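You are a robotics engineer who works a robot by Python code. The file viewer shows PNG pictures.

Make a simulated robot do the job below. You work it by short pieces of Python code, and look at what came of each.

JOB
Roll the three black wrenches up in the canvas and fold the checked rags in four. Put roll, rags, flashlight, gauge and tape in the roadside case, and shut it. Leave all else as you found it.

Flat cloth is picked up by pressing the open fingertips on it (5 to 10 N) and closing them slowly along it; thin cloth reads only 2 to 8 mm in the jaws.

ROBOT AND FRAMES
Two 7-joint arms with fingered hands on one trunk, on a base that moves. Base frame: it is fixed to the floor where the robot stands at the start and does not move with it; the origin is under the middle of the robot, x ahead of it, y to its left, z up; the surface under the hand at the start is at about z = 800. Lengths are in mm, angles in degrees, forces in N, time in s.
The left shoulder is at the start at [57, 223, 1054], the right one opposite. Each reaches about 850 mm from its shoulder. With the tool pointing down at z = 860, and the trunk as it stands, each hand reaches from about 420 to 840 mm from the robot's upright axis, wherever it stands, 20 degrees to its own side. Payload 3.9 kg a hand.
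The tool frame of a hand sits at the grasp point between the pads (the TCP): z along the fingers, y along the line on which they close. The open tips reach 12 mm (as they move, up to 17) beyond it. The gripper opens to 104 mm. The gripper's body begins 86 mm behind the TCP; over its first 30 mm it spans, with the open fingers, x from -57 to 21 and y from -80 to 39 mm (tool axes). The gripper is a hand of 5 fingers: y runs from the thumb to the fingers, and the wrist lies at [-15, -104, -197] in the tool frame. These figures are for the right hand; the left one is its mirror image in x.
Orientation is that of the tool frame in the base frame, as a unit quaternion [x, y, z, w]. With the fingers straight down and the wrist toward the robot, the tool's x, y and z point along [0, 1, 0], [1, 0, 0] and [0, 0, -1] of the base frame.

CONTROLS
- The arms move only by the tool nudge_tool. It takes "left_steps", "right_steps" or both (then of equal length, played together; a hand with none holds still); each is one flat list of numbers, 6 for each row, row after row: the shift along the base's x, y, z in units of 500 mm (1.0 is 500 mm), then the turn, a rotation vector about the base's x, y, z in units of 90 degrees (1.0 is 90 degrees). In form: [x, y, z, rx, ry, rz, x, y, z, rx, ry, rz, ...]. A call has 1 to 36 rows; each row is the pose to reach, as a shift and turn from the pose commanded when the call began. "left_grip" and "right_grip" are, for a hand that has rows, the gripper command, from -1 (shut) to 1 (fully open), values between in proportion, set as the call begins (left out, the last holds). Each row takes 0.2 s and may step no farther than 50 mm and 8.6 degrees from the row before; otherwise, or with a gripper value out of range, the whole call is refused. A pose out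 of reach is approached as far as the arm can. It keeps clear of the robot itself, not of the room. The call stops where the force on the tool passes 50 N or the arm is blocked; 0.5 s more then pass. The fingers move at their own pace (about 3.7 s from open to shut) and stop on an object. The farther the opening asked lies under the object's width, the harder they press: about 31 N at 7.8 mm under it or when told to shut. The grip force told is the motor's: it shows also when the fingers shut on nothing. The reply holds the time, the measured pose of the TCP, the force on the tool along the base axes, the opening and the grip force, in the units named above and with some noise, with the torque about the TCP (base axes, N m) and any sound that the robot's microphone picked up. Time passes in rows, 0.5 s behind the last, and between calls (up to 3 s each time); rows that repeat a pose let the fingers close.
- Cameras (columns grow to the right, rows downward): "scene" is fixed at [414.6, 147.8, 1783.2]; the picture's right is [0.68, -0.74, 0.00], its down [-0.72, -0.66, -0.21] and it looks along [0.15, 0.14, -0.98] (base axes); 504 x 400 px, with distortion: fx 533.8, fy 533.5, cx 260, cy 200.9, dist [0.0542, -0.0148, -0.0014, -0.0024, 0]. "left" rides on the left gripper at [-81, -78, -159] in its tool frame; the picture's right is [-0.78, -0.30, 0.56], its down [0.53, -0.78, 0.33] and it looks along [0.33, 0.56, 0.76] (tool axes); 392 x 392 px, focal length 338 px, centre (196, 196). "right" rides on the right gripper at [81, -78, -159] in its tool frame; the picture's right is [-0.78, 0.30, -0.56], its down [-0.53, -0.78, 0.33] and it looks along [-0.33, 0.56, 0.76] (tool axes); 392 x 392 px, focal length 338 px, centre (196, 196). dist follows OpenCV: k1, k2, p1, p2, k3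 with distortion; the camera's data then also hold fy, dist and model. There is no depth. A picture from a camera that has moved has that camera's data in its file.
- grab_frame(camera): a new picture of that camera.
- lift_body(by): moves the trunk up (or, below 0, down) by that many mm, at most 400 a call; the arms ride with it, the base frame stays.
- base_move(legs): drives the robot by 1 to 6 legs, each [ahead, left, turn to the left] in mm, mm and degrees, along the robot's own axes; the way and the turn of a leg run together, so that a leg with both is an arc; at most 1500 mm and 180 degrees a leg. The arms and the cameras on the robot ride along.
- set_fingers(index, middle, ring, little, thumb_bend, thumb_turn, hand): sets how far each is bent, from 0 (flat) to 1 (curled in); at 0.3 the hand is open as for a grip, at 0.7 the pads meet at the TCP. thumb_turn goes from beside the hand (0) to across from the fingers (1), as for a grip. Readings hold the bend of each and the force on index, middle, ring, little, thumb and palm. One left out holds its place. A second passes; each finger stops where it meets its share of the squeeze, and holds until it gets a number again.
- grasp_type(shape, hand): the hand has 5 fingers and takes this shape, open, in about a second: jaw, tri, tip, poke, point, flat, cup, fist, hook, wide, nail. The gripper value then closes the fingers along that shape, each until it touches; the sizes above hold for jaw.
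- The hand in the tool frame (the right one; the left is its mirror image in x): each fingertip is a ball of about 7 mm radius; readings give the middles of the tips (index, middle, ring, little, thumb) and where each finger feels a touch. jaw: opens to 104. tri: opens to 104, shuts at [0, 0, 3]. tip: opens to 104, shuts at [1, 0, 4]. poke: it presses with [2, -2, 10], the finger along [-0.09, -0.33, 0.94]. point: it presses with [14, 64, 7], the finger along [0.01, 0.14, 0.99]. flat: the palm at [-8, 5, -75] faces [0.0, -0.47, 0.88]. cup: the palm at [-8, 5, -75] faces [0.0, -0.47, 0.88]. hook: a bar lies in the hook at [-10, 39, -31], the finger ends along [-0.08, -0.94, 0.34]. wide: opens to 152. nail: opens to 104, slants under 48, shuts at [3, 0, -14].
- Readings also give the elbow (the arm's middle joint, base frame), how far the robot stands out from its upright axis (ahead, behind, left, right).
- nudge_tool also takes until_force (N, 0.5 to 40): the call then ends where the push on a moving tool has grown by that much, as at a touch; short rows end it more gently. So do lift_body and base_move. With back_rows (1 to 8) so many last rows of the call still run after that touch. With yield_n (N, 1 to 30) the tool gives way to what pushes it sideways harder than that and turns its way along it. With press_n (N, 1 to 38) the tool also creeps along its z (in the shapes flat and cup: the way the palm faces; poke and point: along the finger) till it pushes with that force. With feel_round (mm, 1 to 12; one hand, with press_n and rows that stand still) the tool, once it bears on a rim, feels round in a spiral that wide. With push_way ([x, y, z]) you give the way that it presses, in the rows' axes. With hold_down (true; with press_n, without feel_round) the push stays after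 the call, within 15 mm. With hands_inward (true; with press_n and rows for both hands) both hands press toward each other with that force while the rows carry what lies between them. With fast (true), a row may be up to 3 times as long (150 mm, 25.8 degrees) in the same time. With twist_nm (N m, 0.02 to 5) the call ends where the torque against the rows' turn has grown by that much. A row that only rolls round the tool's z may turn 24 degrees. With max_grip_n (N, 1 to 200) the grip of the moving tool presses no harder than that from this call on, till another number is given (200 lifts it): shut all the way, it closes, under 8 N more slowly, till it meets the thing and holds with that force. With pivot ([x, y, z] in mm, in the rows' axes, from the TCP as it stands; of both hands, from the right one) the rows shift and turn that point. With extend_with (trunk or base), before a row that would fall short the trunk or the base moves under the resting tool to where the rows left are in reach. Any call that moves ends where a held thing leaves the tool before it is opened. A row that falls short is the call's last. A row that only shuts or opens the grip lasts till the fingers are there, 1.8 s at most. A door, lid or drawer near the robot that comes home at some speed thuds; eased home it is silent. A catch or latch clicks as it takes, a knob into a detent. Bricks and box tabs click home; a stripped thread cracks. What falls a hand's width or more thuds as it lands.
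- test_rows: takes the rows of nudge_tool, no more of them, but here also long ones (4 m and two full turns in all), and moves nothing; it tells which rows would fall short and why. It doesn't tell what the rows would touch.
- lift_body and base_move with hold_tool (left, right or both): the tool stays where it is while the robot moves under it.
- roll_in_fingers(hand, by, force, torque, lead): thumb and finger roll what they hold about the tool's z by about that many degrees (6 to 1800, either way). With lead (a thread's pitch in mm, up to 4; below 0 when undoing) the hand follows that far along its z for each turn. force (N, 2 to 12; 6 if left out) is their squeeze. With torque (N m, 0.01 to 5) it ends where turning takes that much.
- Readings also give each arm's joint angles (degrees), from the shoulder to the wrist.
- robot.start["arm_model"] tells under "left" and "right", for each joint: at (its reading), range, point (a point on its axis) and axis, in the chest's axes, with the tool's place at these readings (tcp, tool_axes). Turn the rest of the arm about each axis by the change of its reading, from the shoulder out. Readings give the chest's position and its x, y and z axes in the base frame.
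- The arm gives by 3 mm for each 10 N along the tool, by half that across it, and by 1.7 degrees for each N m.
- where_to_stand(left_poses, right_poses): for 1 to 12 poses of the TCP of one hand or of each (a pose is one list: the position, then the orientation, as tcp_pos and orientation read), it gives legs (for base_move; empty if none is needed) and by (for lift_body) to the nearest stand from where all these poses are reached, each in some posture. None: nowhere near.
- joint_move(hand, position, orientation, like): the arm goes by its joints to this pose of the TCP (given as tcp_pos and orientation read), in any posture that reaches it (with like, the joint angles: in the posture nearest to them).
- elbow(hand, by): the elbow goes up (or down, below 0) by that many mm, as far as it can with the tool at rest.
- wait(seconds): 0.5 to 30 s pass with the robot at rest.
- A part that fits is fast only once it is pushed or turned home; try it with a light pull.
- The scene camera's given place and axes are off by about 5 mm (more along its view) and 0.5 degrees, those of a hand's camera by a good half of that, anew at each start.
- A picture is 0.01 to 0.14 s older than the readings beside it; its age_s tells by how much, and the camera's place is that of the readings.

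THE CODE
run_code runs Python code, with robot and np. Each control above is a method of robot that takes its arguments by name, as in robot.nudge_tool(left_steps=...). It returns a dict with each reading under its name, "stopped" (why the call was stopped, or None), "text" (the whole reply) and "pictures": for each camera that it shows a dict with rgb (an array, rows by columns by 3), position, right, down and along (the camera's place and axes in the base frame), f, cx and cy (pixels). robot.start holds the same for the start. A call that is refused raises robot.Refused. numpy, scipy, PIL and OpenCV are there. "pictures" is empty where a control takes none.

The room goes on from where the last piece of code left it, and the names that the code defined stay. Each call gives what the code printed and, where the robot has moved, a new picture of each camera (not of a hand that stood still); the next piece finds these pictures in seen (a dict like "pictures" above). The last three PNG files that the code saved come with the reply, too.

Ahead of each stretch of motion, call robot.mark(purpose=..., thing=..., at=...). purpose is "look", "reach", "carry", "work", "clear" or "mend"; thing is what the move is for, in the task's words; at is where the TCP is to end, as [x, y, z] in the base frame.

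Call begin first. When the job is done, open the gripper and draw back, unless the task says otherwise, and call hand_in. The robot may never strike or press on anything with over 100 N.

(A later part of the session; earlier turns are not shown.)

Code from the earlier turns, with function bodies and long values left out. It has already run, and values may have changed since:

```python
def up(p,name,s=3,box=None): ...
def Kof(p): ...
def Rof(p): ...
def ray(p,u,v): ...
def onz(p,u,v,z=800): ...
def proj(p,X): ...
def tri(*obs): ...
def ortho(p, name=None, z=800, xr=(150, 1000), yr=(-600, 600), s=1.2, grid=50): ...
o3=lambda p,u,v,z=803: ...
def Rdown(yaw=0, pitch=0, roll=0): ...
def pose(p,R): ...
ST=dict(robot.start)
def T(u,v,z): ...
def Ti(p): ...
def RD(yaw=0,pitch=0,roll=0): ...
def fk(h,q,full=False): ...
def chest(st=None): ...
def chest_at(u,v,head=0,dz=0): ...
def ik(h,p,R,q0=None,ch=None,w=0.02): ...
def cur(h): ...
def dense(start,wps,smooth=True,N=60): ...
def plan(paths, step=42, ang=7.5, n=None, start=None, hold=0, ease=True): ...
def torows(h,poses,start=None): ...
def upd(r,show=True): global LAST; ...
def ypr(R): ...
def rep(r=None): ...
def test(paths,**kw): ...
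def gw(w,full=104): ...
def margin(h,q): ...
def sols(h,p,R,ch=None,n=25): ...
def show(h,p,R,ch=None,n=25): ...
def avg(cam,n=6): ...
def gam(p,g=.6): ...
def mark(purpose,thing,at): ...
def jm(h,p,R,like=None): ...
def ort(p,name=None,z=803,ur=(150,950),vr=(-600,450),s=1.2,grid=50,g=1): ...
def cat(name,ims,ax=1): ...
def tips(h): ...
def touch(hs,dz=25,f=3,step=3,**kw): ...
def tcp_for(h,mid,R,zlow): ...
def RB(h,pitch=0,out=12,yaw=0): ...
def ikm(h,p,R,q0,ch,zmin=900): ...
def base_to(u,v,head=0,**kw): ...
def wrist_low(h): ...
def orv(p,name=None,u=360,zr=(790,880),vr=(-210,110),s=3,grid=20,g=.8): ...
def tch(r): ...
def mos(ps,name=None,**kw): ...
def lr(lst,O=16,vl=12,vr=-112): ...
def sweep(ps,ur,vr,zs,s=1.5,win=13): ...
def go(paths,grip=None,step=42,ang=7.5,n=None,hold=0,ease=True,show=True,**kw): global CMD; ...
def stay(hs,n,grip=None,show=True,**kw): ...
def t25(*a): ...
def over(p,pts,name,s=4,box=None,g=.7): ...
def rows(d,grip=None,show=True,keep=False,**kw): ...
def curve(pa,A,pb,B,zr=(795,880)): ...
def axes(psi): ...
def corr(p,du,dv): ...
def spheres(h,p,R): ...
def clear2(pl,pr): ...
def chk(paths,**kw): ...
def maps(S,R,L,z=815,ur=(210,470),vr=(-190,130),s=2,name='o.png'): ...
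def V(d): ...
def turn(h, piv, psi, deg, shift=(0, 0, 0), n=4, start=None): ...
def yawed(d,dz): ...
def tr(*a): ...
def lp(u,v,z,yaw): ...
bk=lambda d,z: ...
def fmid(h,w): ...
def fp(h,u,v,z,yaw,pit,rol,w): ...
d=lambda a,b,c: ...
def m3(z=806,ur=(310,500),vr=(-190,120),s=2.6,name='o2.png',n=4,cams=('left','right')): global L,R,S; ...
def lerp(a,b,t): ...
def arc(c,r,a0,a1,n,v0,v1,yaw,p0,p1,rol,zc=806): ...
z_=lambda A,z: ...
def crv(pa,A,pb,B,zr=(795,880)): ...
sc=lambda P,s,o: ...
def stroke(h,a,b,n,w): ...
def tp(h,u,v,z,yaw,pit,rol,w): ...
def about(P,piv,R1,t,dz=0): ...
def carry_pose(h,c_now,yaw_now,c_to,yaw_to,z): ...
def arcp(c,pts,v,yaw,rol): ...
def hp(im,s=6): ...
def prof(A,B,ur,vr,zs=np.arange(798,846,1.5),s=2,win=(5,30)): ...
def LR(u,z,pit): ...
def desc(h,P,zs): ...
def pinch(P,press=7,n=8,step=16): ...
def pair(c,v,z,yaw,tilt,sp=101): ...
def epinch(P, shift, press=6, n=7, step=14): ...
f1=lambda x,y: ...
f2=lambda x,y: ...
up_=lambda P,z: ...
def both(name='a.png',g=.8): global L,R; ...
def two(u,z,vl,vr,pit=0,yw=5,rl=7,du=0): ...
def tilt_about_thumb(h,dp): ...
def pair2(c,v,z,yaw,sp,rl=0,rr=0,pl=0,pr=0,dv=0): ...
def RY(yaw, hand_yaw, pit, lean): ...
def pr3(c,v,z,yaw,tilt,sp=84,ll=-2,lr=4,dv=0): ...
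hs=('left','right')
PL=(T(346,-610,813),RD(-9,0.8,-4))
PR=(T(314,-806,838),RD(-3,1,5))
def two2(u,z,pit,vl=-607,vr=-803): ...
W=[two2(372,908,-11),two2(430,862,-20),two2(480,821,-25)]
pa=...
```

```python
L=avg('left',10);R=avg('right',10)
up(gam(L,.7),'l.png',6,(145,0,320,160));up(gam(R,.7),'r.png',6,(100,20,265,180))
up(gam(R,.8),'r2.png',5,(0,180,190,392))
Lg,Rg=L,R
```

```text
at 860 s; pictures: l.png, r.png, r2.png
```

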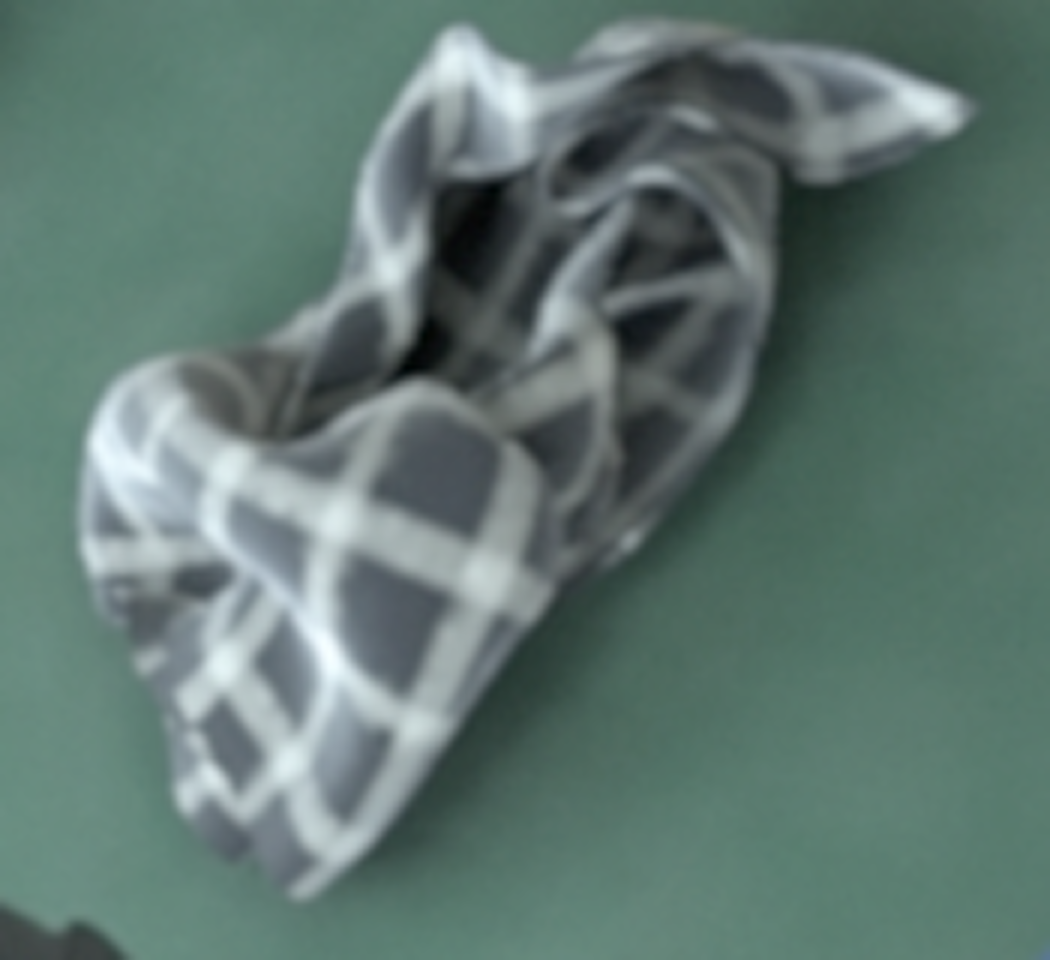

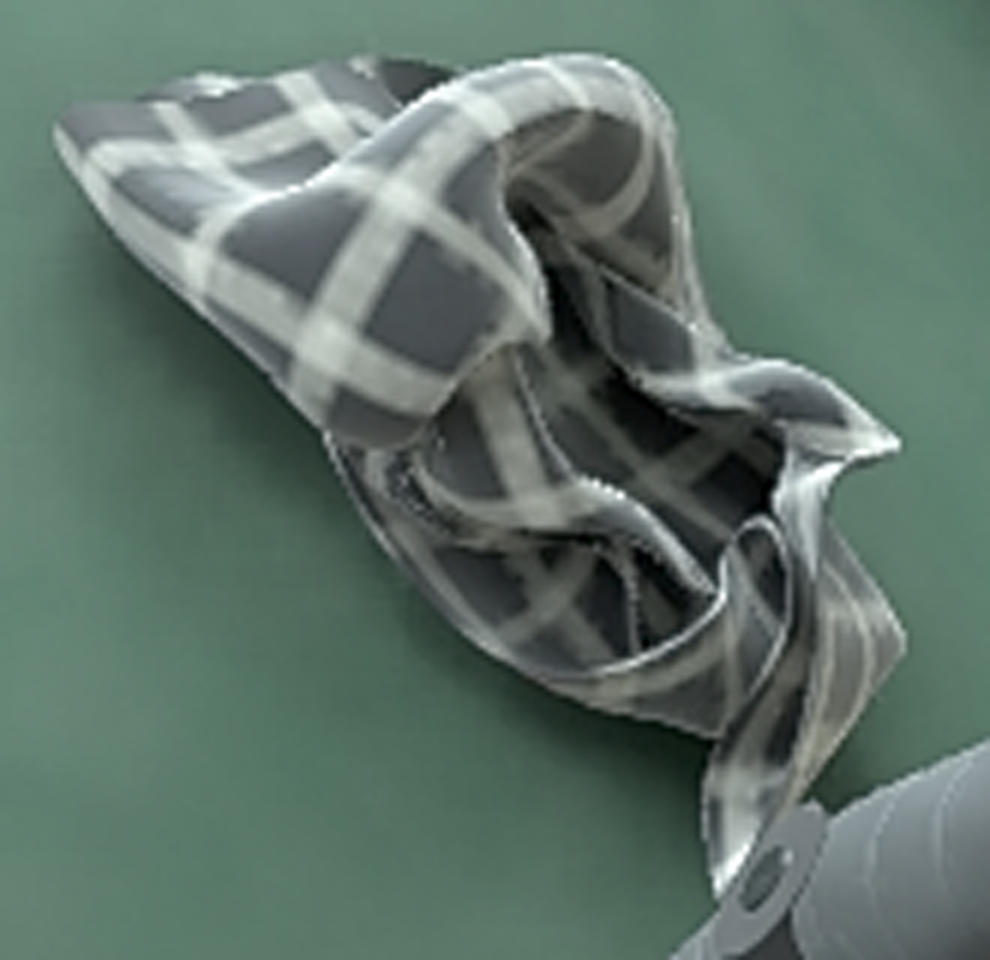

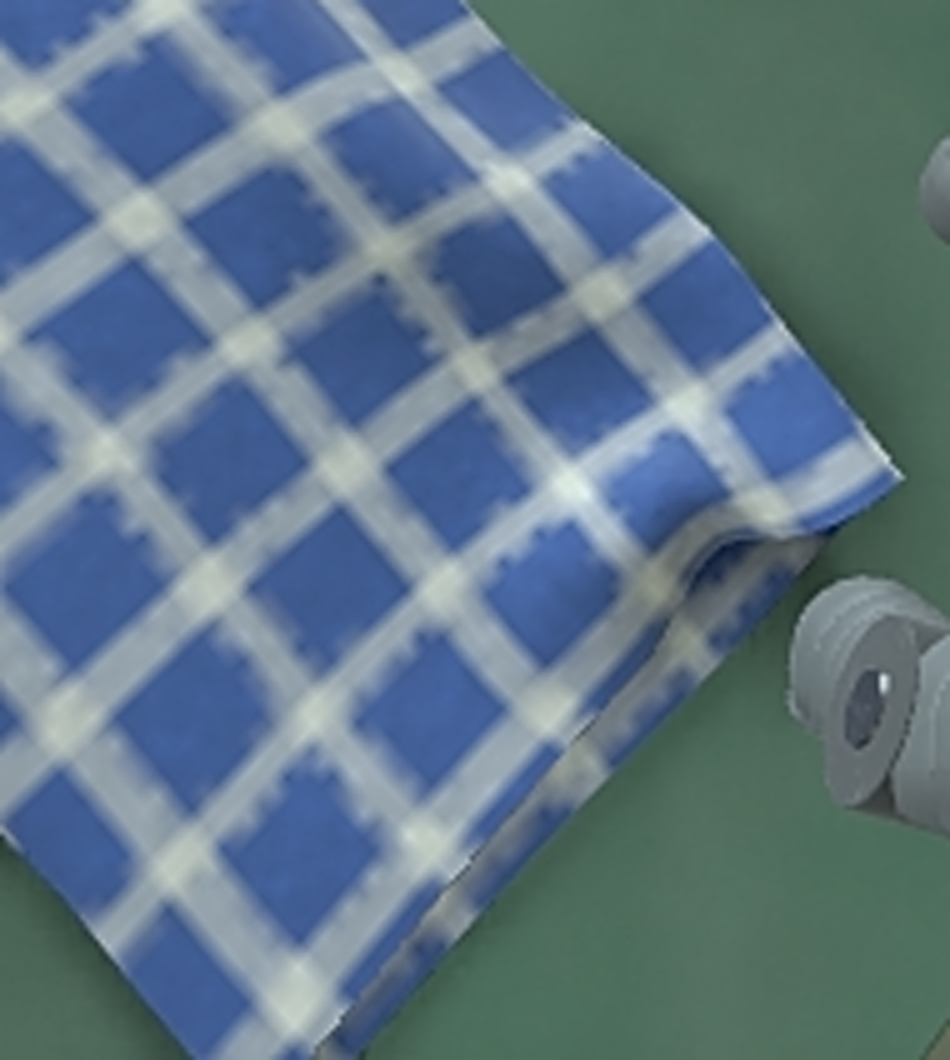

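```python
PL=(T(378,-703,813.5),RY(0,-90,0.3,-1.5));PR=(T(474,-707,812.5),RY(0,90,0.3,3))
print(clear2(up_(PL,45),PR),clear2(up_(PL,45),up_(PR,45)),clear2(PL,up_(PR,40)))
pa={'left':[(T(395,-620,915),RD(-60,0,0)),(T(378,-690,890),RD(-88,0,1.5)),up_(PL,50)],'right':[(T(475,-790,915),RD(62,0,3)),(T(477,-720,885),RD(88,0,3)),up_(PR,35)]}
chk(pa,step=42,ang=8)
```

```text
(11, 31) (47, 26) (71, 29)
cam/body clearance [(94, 169), (118, 160), (140, 148), (159, 134), (171, 118), (161, 101), (149, 82), (122, 56), (90, 38), (64, 35), (41, 31), (34, 27)]
12 rows: every row is in reach
at 860 s; pictures: scene
```

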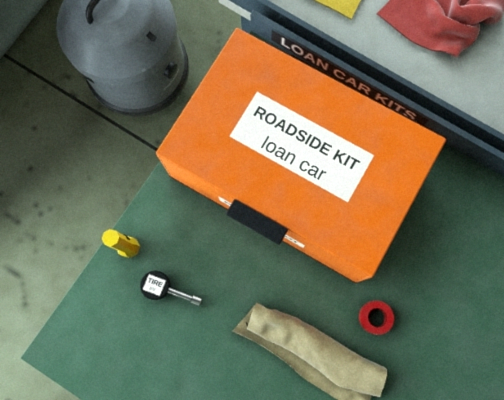

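```python
pa={'left':[(T(395,-620,915),RD(-60,0,0)),(T(378,-690,880),RD(-88,0,1.5)),up_(PL,24)],'right':[(T(475,-790,915),RD(62,0,3)),(T(477,-720,878),RD(88,0,3)),up_(PR,14)]}
mark('reach','blue checked rag',PR[0])
r=go(pa,grip={'left':gw(48),'right':gw(42)},step=42,ang=8,show=False)
both('b.png')
r=pinch({'right':PR},press=8)
print(ST['right_fingertips'])
mark('work','blue checked rag',PR[0]+[0,0,40])
r=go({'right':[(cur('right')[0]+[0,0,42],cur('right')[1])]},step=16)
both()
```

```text
right [[467.7, -678.2, 809.9], [485.2, -677.9, 809.3], [473.7, -735.4, 809.6]]
t 868.8 stopped: None
  L uvz [ 377.3 -702.6  837.9] ypr [-89.7   0.4   1.3] F [-1.3, 0.4, 0.7] w 47.0 g 0.0 ff [0.1, 0.0, 0.0, 0.1, 0.1, 0.1]
  R uvz [ 474.3 -705.6  813.7] ypr [90.2  0.7  2.8] F [1.0, 0.3, 8.2] w 0.0 g 30.9 ff [0.0, 0.0, 0.0, 0.0, 0.1, 0.0]
   ["right joints allow a turn about the tool's z of: [90.0, -20.0]"]
[[6.6, 0.4, 3.7], [-11.5, 0.8, 3.3], [-28.4, -0.4, -0.1], [-43.1, 0.8, -11.9], [1.4, -9.7, 1.9]]
t 869.8 stopped: None
  L uvz [ 377.6 -702.5  838.1] ypr [-89.7   0.4   1.3] F [-1.4, 0.2, 0.6] w 47.0 g 0.2 ff [0.0, 0.1, 0.0, 0.0, 0.0, 0.0]
  R uvz [ 473.6 -706.7  851.7] ypr [90.2  0.5  2.9] F [0.5, -0.2, 0.2] w 0.0 g 30.7 ff [0.1, 0.0, 0.0, 0.1, 0.1, 0.0]
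   ["right joints allow a turn about the tool's z of: [110.0, -20.0]"]
at 870 s; pictures: scene, right, left, b.png, a.png
```

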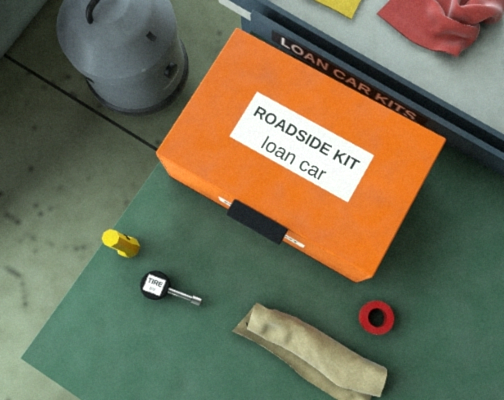

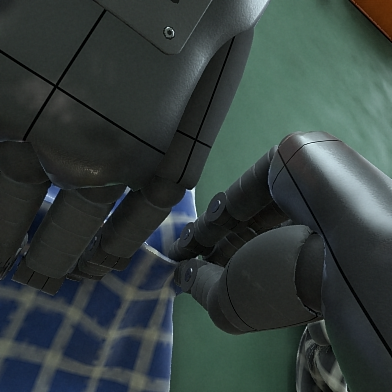

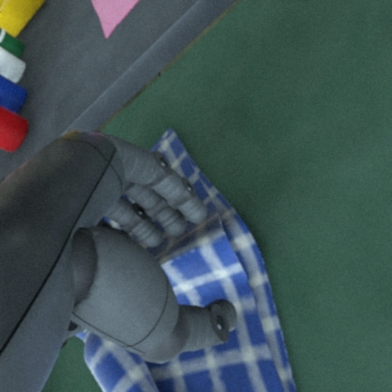

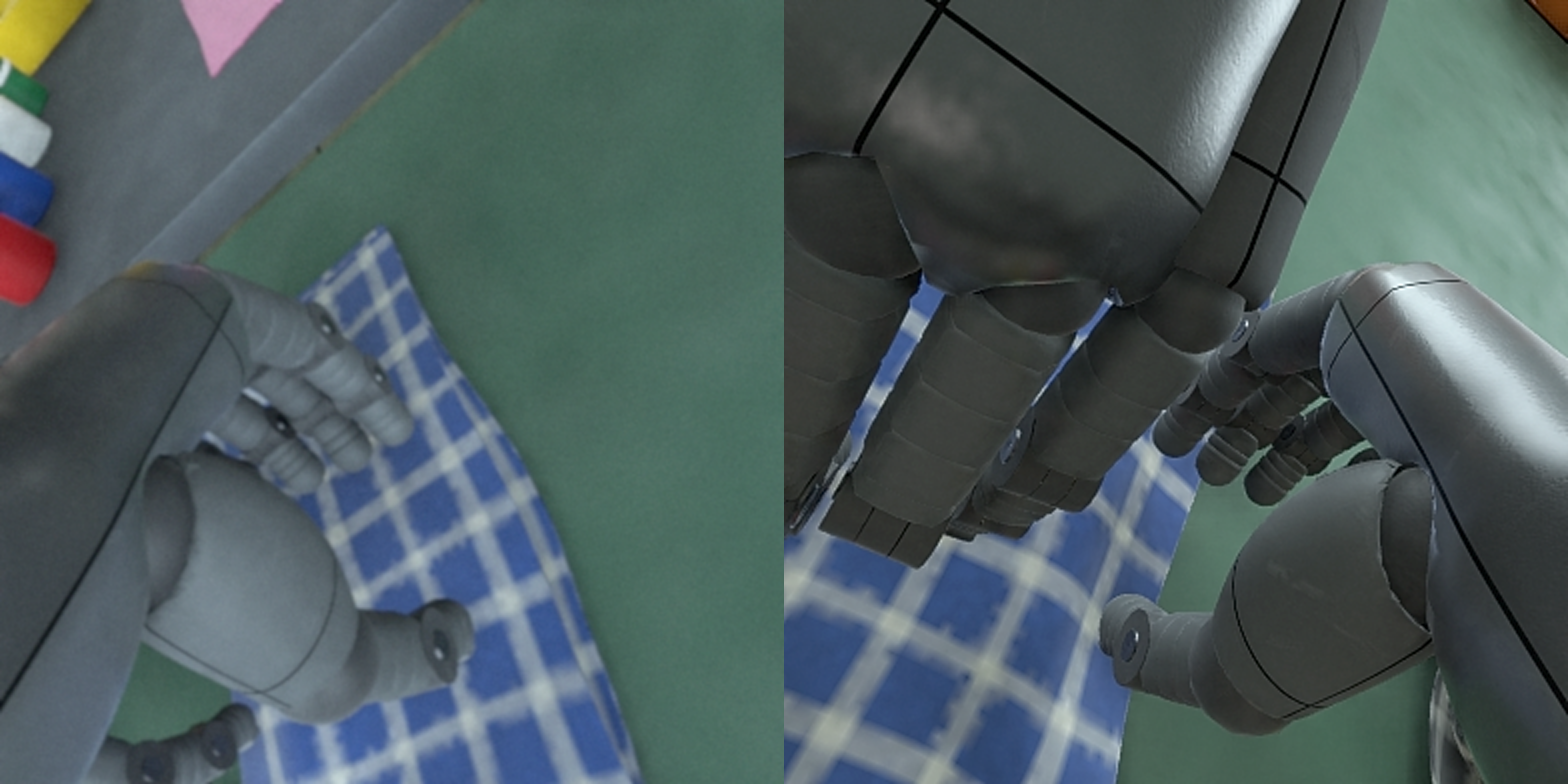

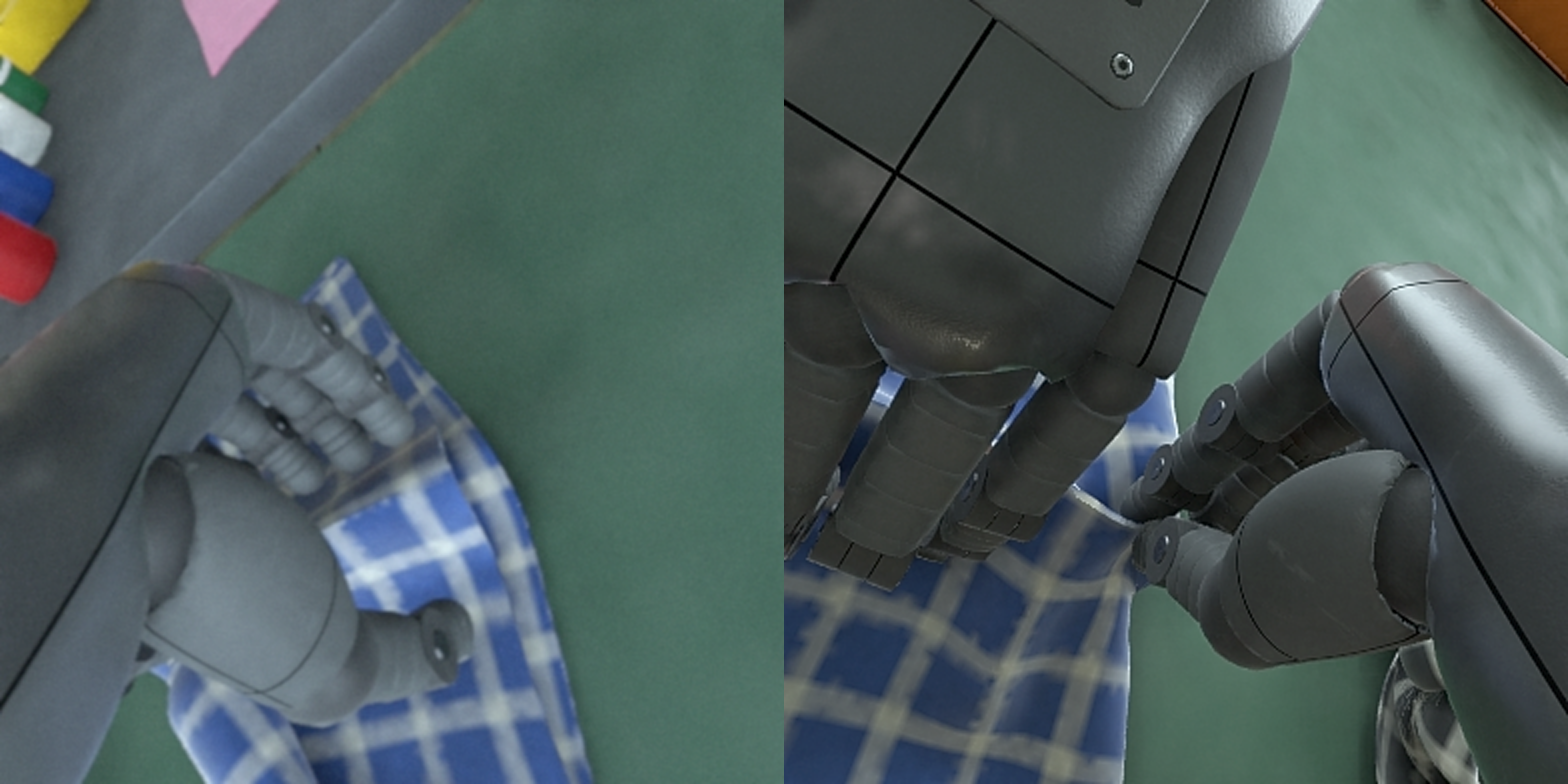

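```python
L=avg('left',8)
up(gam(L,.8),'l.png',5,(140,120,310,340))
ort(L,'o2.png',z=805,ur=(330,450),vr=(-840,-620),s=4.5,grid=20,g=.8);
for z in (803,812,822,830):
    print(z,[Ti(onz(L,x,y,z)).round().tolist()[:2] for x,y in [(252,233),(262,255),(225,235),(240,260),(163,262)]])
```

```text
803 [[354.0, -717.0], [354.0, -700.0], [372.0, -726.0], [369.0, -705.0], [427.0, -734.0]]
812 [[351.0, -712.0], [351.0, -697.0], [369.0, -721.0], [365.0, -701.0], [421.0, -729.0]]
822 [[348.0, -707.0], [348.0, -693.0], [364.0, -716.0], [361.0, -697.0], [414.0, -723.0]]
830 [[345.0, -704.0], [345.0, -690.0], [361.0, -711.0], [358.0, -693.0], [408.0, -719.0]]
at 870 s; pictures: l.png, o2.png
```

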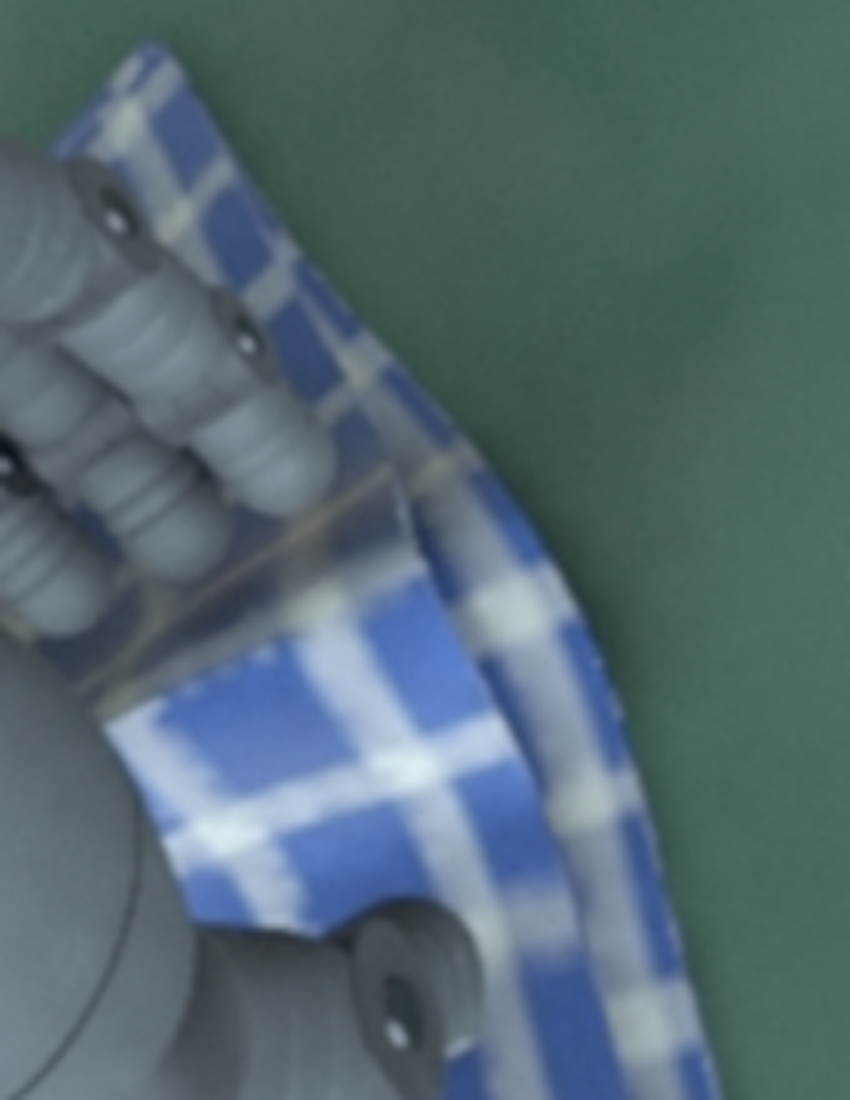

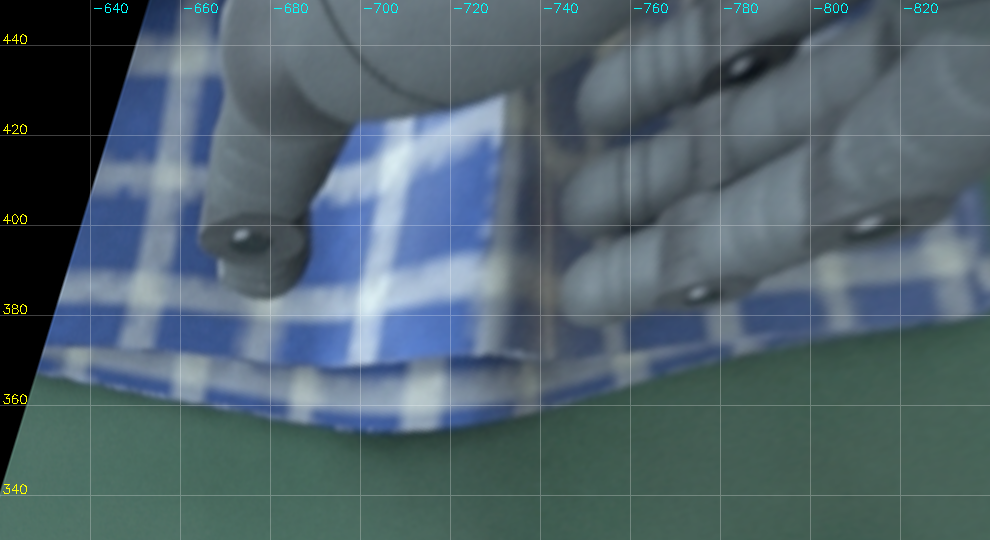

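```python
r=go({'right':[(T(468,-707,882),cur('right')[1])]},step=16)
L=avg('left',8);R=avg('right',4)
up(gam(L,.8),'l.png',5,(130,120,310,340))
ort(L,'o2.png',z=805,ur=(330,450),vr=(-840,-620),s=4.5,grid=20,g=.8);
```

```text
t 870.9 stopped: None
  L uvz [ 377.7 -702.5  837.7] ypr [-89.7   0.4   1.3] F [-1.4, 0.1, 0.6] w 47.0 g 0.1 ff [0.0, 0.0, 0.0, 0.1, 0.0, 0.0]
  R uvz [ 468.5 -707.3  881.7] ypr [90.2  0.5  2.9] F [0.1, -0.1, 0.2] w 0.0 g 31.1 ff [0.1, 0.0, 0.0, 0.0, 0.0, 0.0]
   ["right joints allow a turn about the tool's z of: [120.0, -20.0]"]
at 871 s; pictures: scene, right, l.png, o2.png
```

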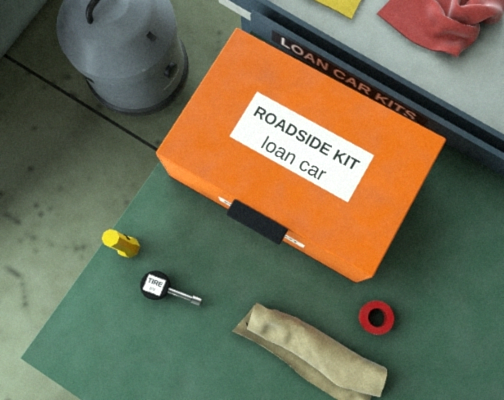

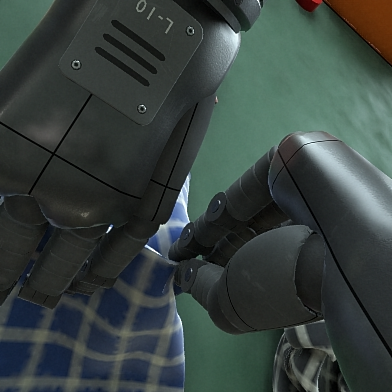

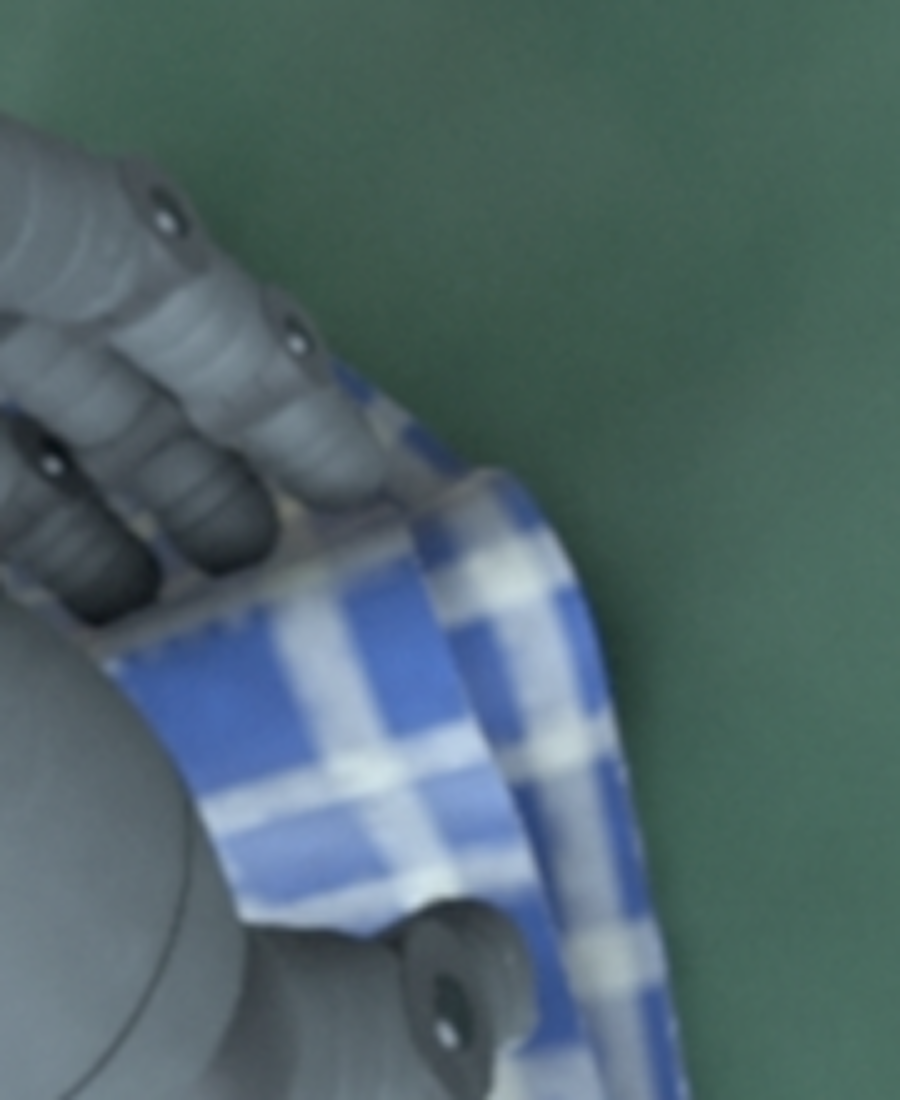

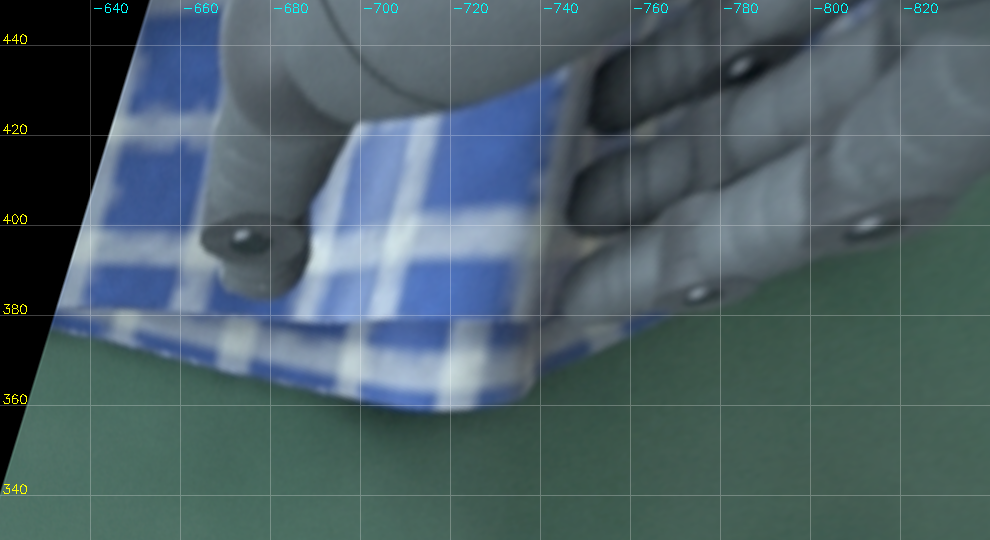

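```python
PL=(T(387,-712,813.5),RY(0,-90,0.3,-1.5));PR=(T(469,-708,860),cur('right')[1])
print(clear2(PL,PR),clear2(up_(PL,10),cur('right')))
r=go({'left':[up_(PL,18),up_(PL,5)],'right':[(T(468,-707,878),PR[1]),PR]},step=12,show=False)
both('b.png')
r=pinch({'left':PL},press=5,n=8)
print(ST['left_fingertips'])
r=go({'left':[(cur('left')[0]+[0,0,52],cur('left')[1])],'right':[(cur('right')[0]+V([-2,0,6]),cur('right')[1])]},step=16)
both()
```

```text
(71, 17) (80, 17)
left [[381.6, -743.9, 810.0], [398.2, -742.9, 810.0], [387.1, -681.5, 810.9]]
t 877.5 stopped: None
  L uvz [ 387.4 -712.4  814.9] ypr [-90.    0.4   1.7] F [-0.5, 0.4, 4.9] w 0.0 g 31.4 ff [0.0, 0.1, 0.0, 0.0, 0.0, 0.1]
  R uvz [ 468.7 -707.8  859.9] ypr [90.2  0.5  2.9] F [0.1, -0.3, 0.4] w 0.0 g 31.2 ff [0.0, 0.0, 0.0, 0.1, 0.1, 0.0]
   ["left joints allow a turn about the tool's z of: [40.0, -180.0]"]
[[-7.4, 5.1, 4.6], [12.8, 1.7, 5.3], [28.2, -0.3, 0.9], [42.8, 2.4, -13.0], [0.1, -10.7, 4.1]]
t 879.0 stopped: None
  L uvz [ 387.3 -712.5  864.4] ypr [-90.    0.4   1.6] F [-0.7, -0.1, -0.6] w 0.0 g 31.0 ff [0.0, 0.0, 0.1, 0.0, 0.0, 0.1]
  R uvz [ 466.6 -708.2  866.8] ypr [90.   0.5  2.9] F [-0.3, 0.2, 1.1] w 0.0 g 31.2 ff [0.0, 0.0, 0.1, 0.0, 0.1, 0.0]
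   ["left joints allow a turn about the tool's z of: [80.0, -180.0]", "right joints allow a turn about the tool's z of: [100.0, -30.0]"]
at 879 s; pictures: scene, right, left, b.png, a.png
```

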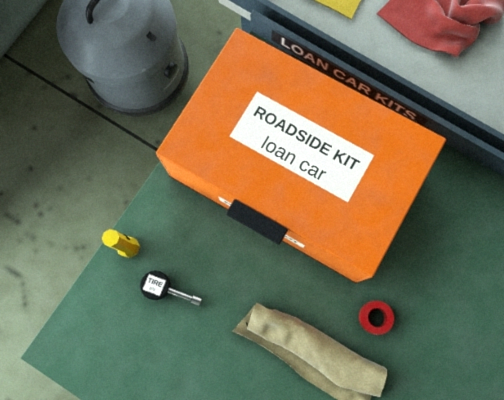

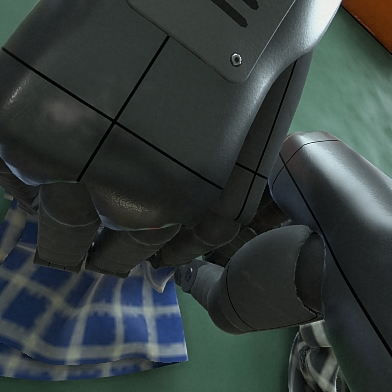

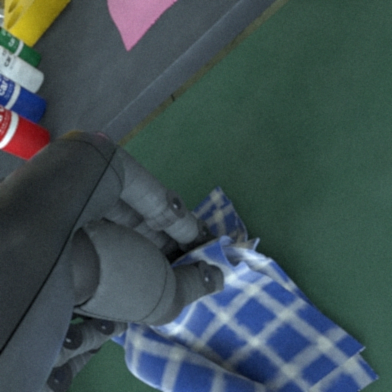

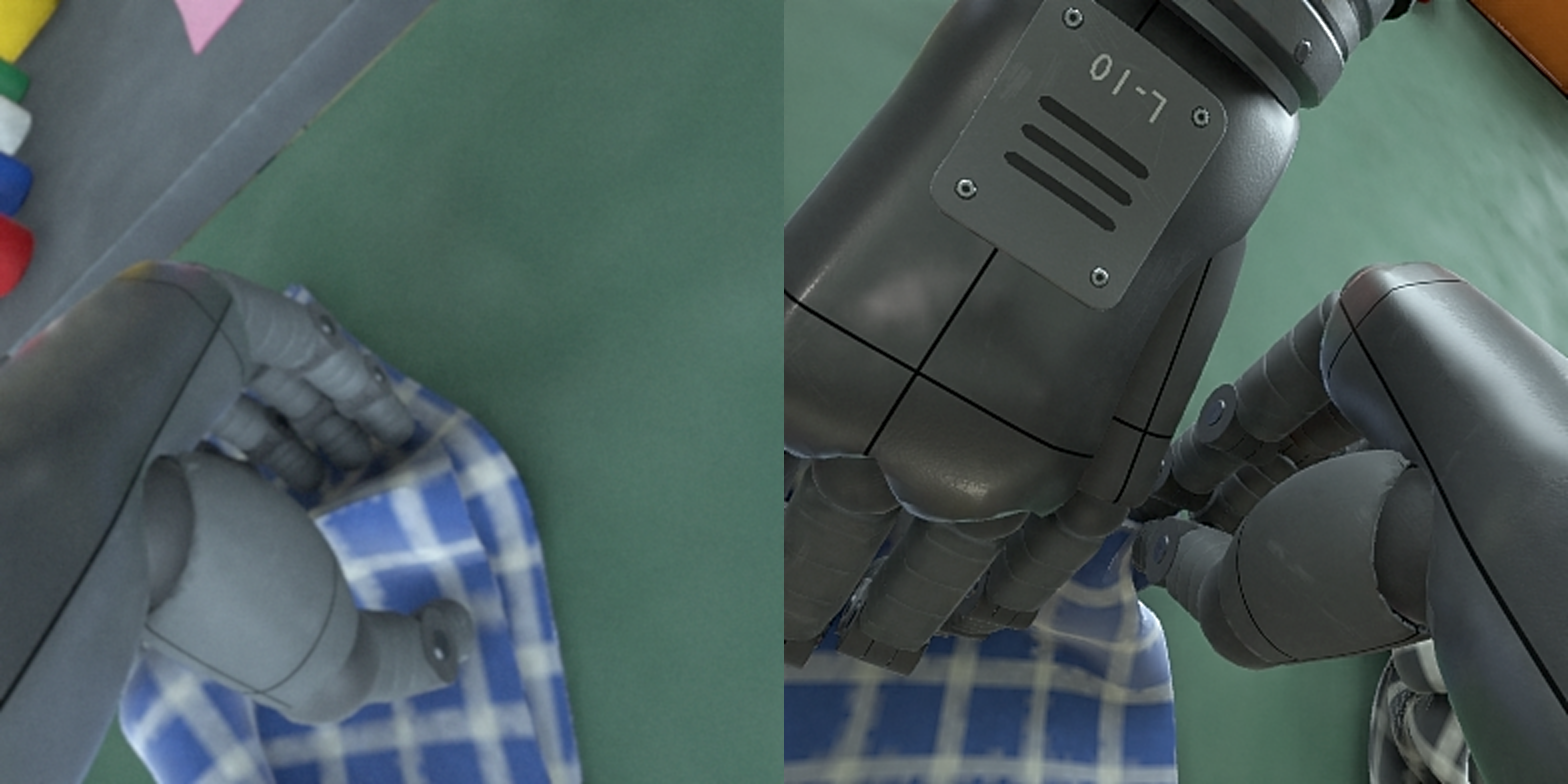

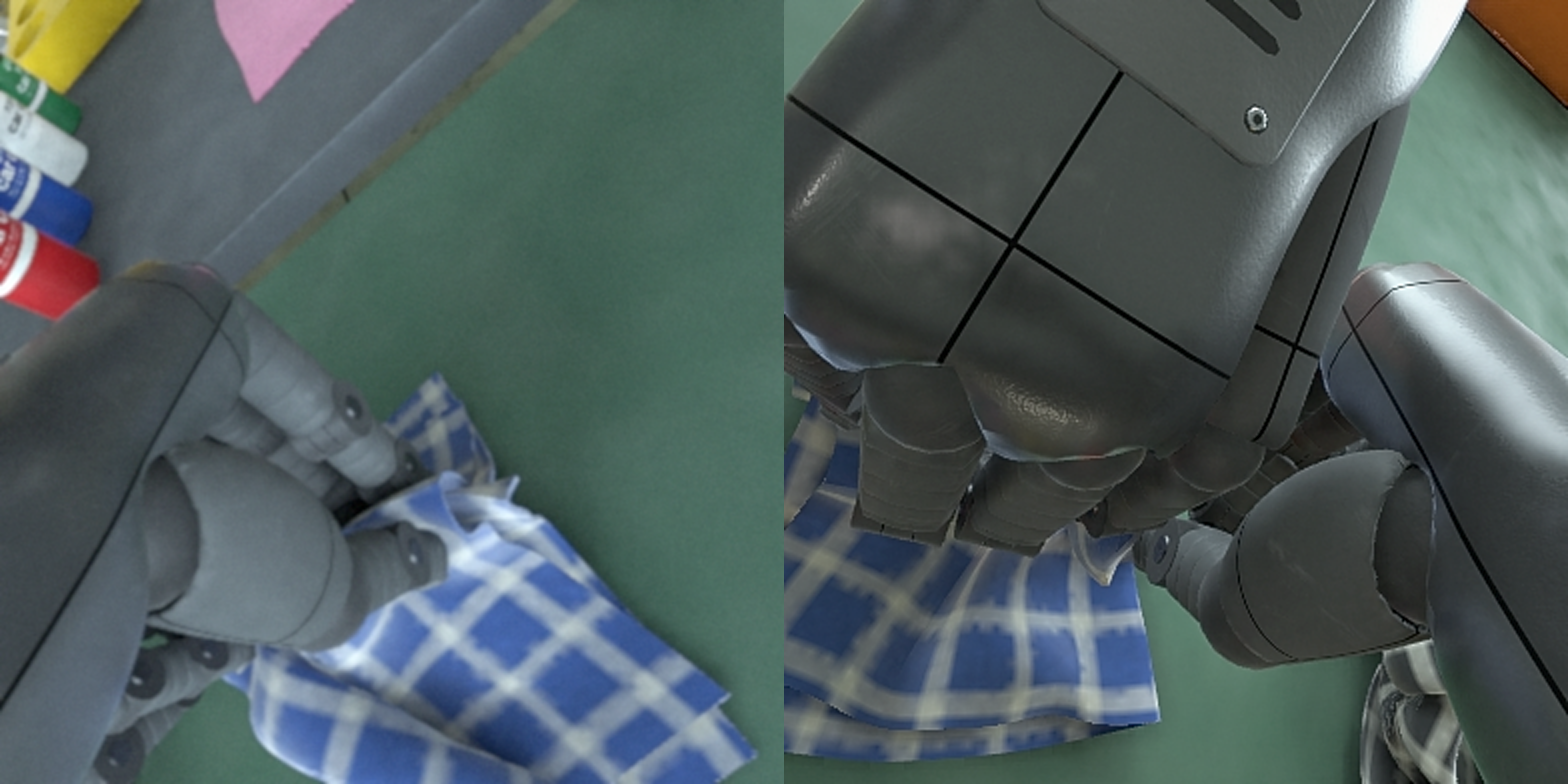

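```python
W=[pr3(425,-715,905,0,0,sp=79,dv=-4),pr3(400,-760,948,0,0,sp=79,dv=-3),pr3(342,-842,945,0,0,sp=79,dv=-2)]
pa={'left':[w[0] for w in W],'right':[w[1] for w in W]}
W2=[pr3(342,-798,910,0,10,sp=79,dv=-2),pr3(342,-745,863,0,20,sp=79,dv=-2),pr3(342,-696,822,0,25,sp=79,dv=-2)]
pb={'left':[w[0] for w in W+W2],'right':[w[1] for w in W+W2]}
chk(pb,step=26)
```

```text
cam/body clearance [(41, 8), (40, 9), (40, 9), (40, 10), (41, 10), (41, 10), (41, 10), (41, 10), (42, 10), (42, 10), (42, 10), (43, 10), (43, 10), (43, 9), (43, 9), (43, 9), (43, 9)]
17 rows: every row is in reach
at 879 s; pictures: scene
```

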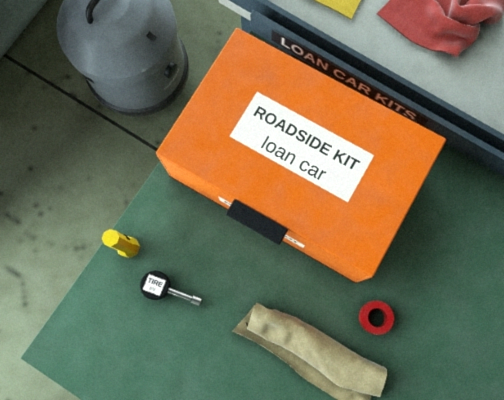

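```python
for x,y in [(47,145),(45,112),(42,82),(38,60),(128,50)]:
    print([Ti(onz(L,x,y,z)).round().tolist() for z in (760,800)])
print(Ti(ST['right_elbow']),Ti(ST['left_elbow']))
W=[pr3(425,-715,905,0,0,sp=79,ll=-3,lr=6,dv=-3),pr3(400,-760,948,0,0,sp=79,ll=-3,lr=6,dv=-2),pr3(342,-838,945,0,0,sp=79,ll=-3,lr=6,dv=0)]
pa={'left':[w[0] for w in W],'right':[w[1] for w in W]}
chk(pa,step=26)
```

```text
[[659.0, -1107.0, 760.0], [604.0, -1034.0, 800.0]]
[[658.0, -1196.0, 760.0], [603.0, -1110.0, 800.0]]
[[661.0, -1296.0, 760.0], [606.0, -1195.0, 800.0]]
[[671.0, -1390.0, 760.0], [614.0, -1274.0, 800.0]]
[[446.0, -1139.0, 760.0], [424.0, -1061.0, 800.0]]
[ 241.6 -986.1 1028. ] [ 228.3 -354.5 1029. ]
cam/body clearance [(41, 10), (42, 14), (42, 15), (42, 15), (43, 15), (43, 15), (43, 15), (44, 16), (44, 16), (44, 16)]
10 rows: every row is in reach
at 879 s; pictures: scene
```

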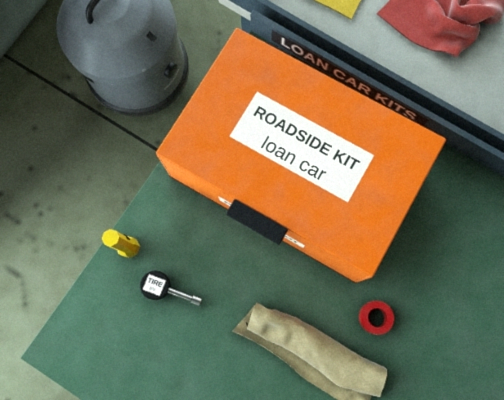

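```python
mark('work','blue checked rag',W[-1][0][0])
r=go(pa,step=26)
both()
print(Ti(ST['right_elbow']),Ti(ST['left_elbow']))
```

```text
t 882.1 stopped: None
  L uvz [ 302.1 -837.6  945.3] ypr [-90.2  -0.1   3. ] F [-0.2, -0.7, -0.8] w 0.0 g 31.2 ff [0.0, 0.0, 0.1, 0.0, 0.1, 0.0]
  R uvz [ 381.3 -838.6  944.6] ypr [90.  -0.   5.9] F [-0.8, 0.5, 1.2] w 0.0 g 30.7 ff [0.1, 0.0, 0.0, 0.0, 0.1, 0.0]
   ["left joints allow a turn about the tool's z of: [80.0, -140.0]", "right joints allow a turn about the tool's z of: [100.0, -90.0]"]
[  183.5 -1115.8  1050. ] [ 248.4 -439.5 1094. ]
at 882 s; pictures: scene, right, left, a.png
```

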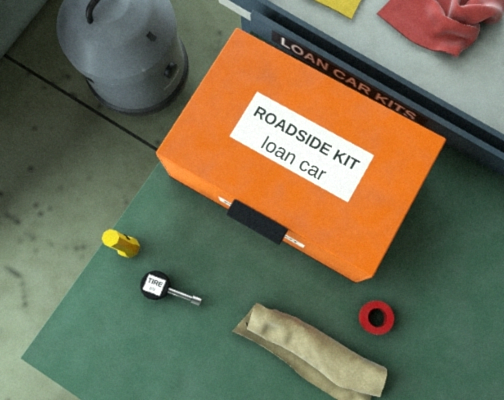

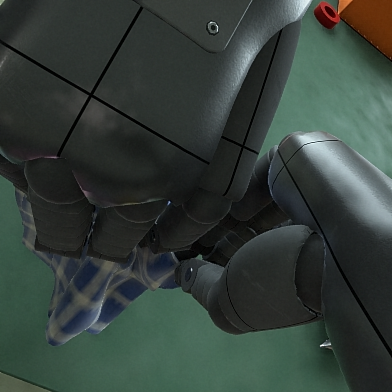

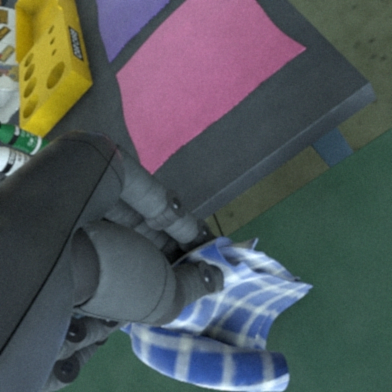

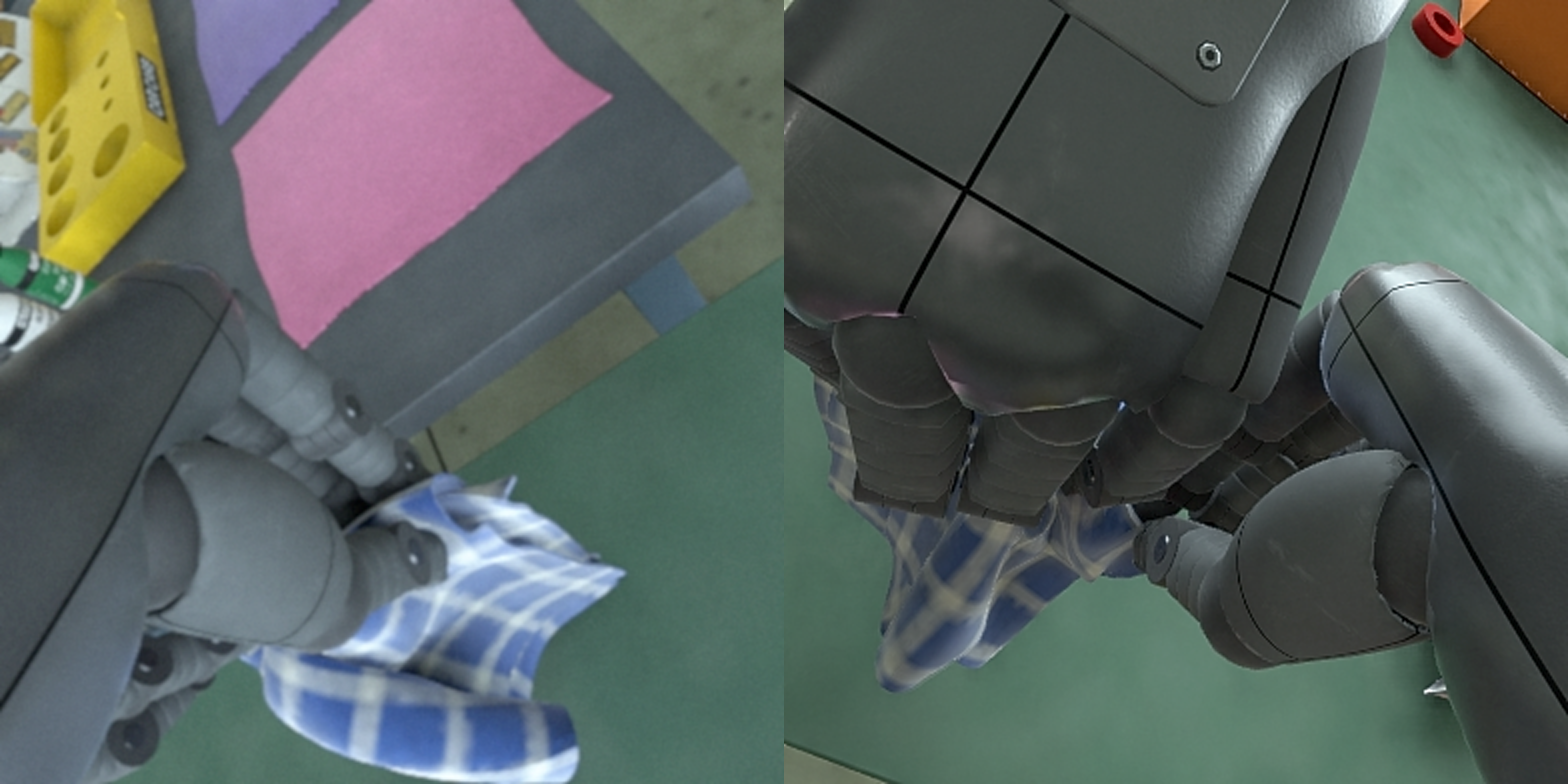

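```python
W2=[pr3(342,-795,908,0,10,sp=79,ll=-3,lr=6),pr3(342,-742,862,0,20,sp=79,ll=-3,lr=6),pr3(342,-692,822,0,25,sp=79,ll=-3,lr=6)]
pa={'left':[w[0] for w in W2],'right':[w[1] for w in W2]}
mark('work','blue checked rag',W2[-1][0][0])
chk(pa,step=24)
r=go(pa,step=24)
both('b.png')
mark('clear','blue checked rag',T(300,-640,930))
r=rows({h:[(cur(h)[0]+V([0,1,1])*k,cur(h)[1]) for k in (0.5,1,2,3,4,5)] for h in hs},grip={h:gw(36) for h in hs},show=False)
pa={'left':[(cur('left')[0]+V([-2,14,28]),cur('left')[1]),(T(300,-610,925),RD(-55,8,0))],'right':[(cur('right')[0]+V([2,14,28]),cur('right')[1]),(T(420,-745,925),RD(62,-8,3))]}
chk(pa,step=36)
```

```text
cam/body clearance [(45, 16), (45, 16), (45, 15), (46, 15), (46, 15), (46, 15), (46, 15), (46, 14), (46, 14)]
9 rows: every row is in reach
t 884.6 stopped: None
  L uvz [ 302.6 -691.   823.7] ypr [-89.7  25.2   3.3] F [-1.0, -0.7, 3.3] w 0.0 g 31.0 ff [0.1, 0.0, 0.0, 0.1, 0.1, 0.0]
  R uvz [ 381.4 -690.5  822.4] ypr [ 89.6 -25.    6.1] F [0.2, 0.6, 2.5] w 0.0 g 31.0 ff [0.0, 0.0, 0.1, 0.1, 0.0, 0.1]
   ["left joints allow a turn about the tool's z of: [80.0, -10.0]", "right joints allow a turn about the tool's z of: [100.0, -50.0]"]
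cam/body clearance [(43, 17), (47, 25), (49, 28), (54, 33), (64, 45), (80, 65), (104, 90), (115, 100)]
8 rows: every row is in reach
at 887 s; pictures: scene, right, left, b.png
```

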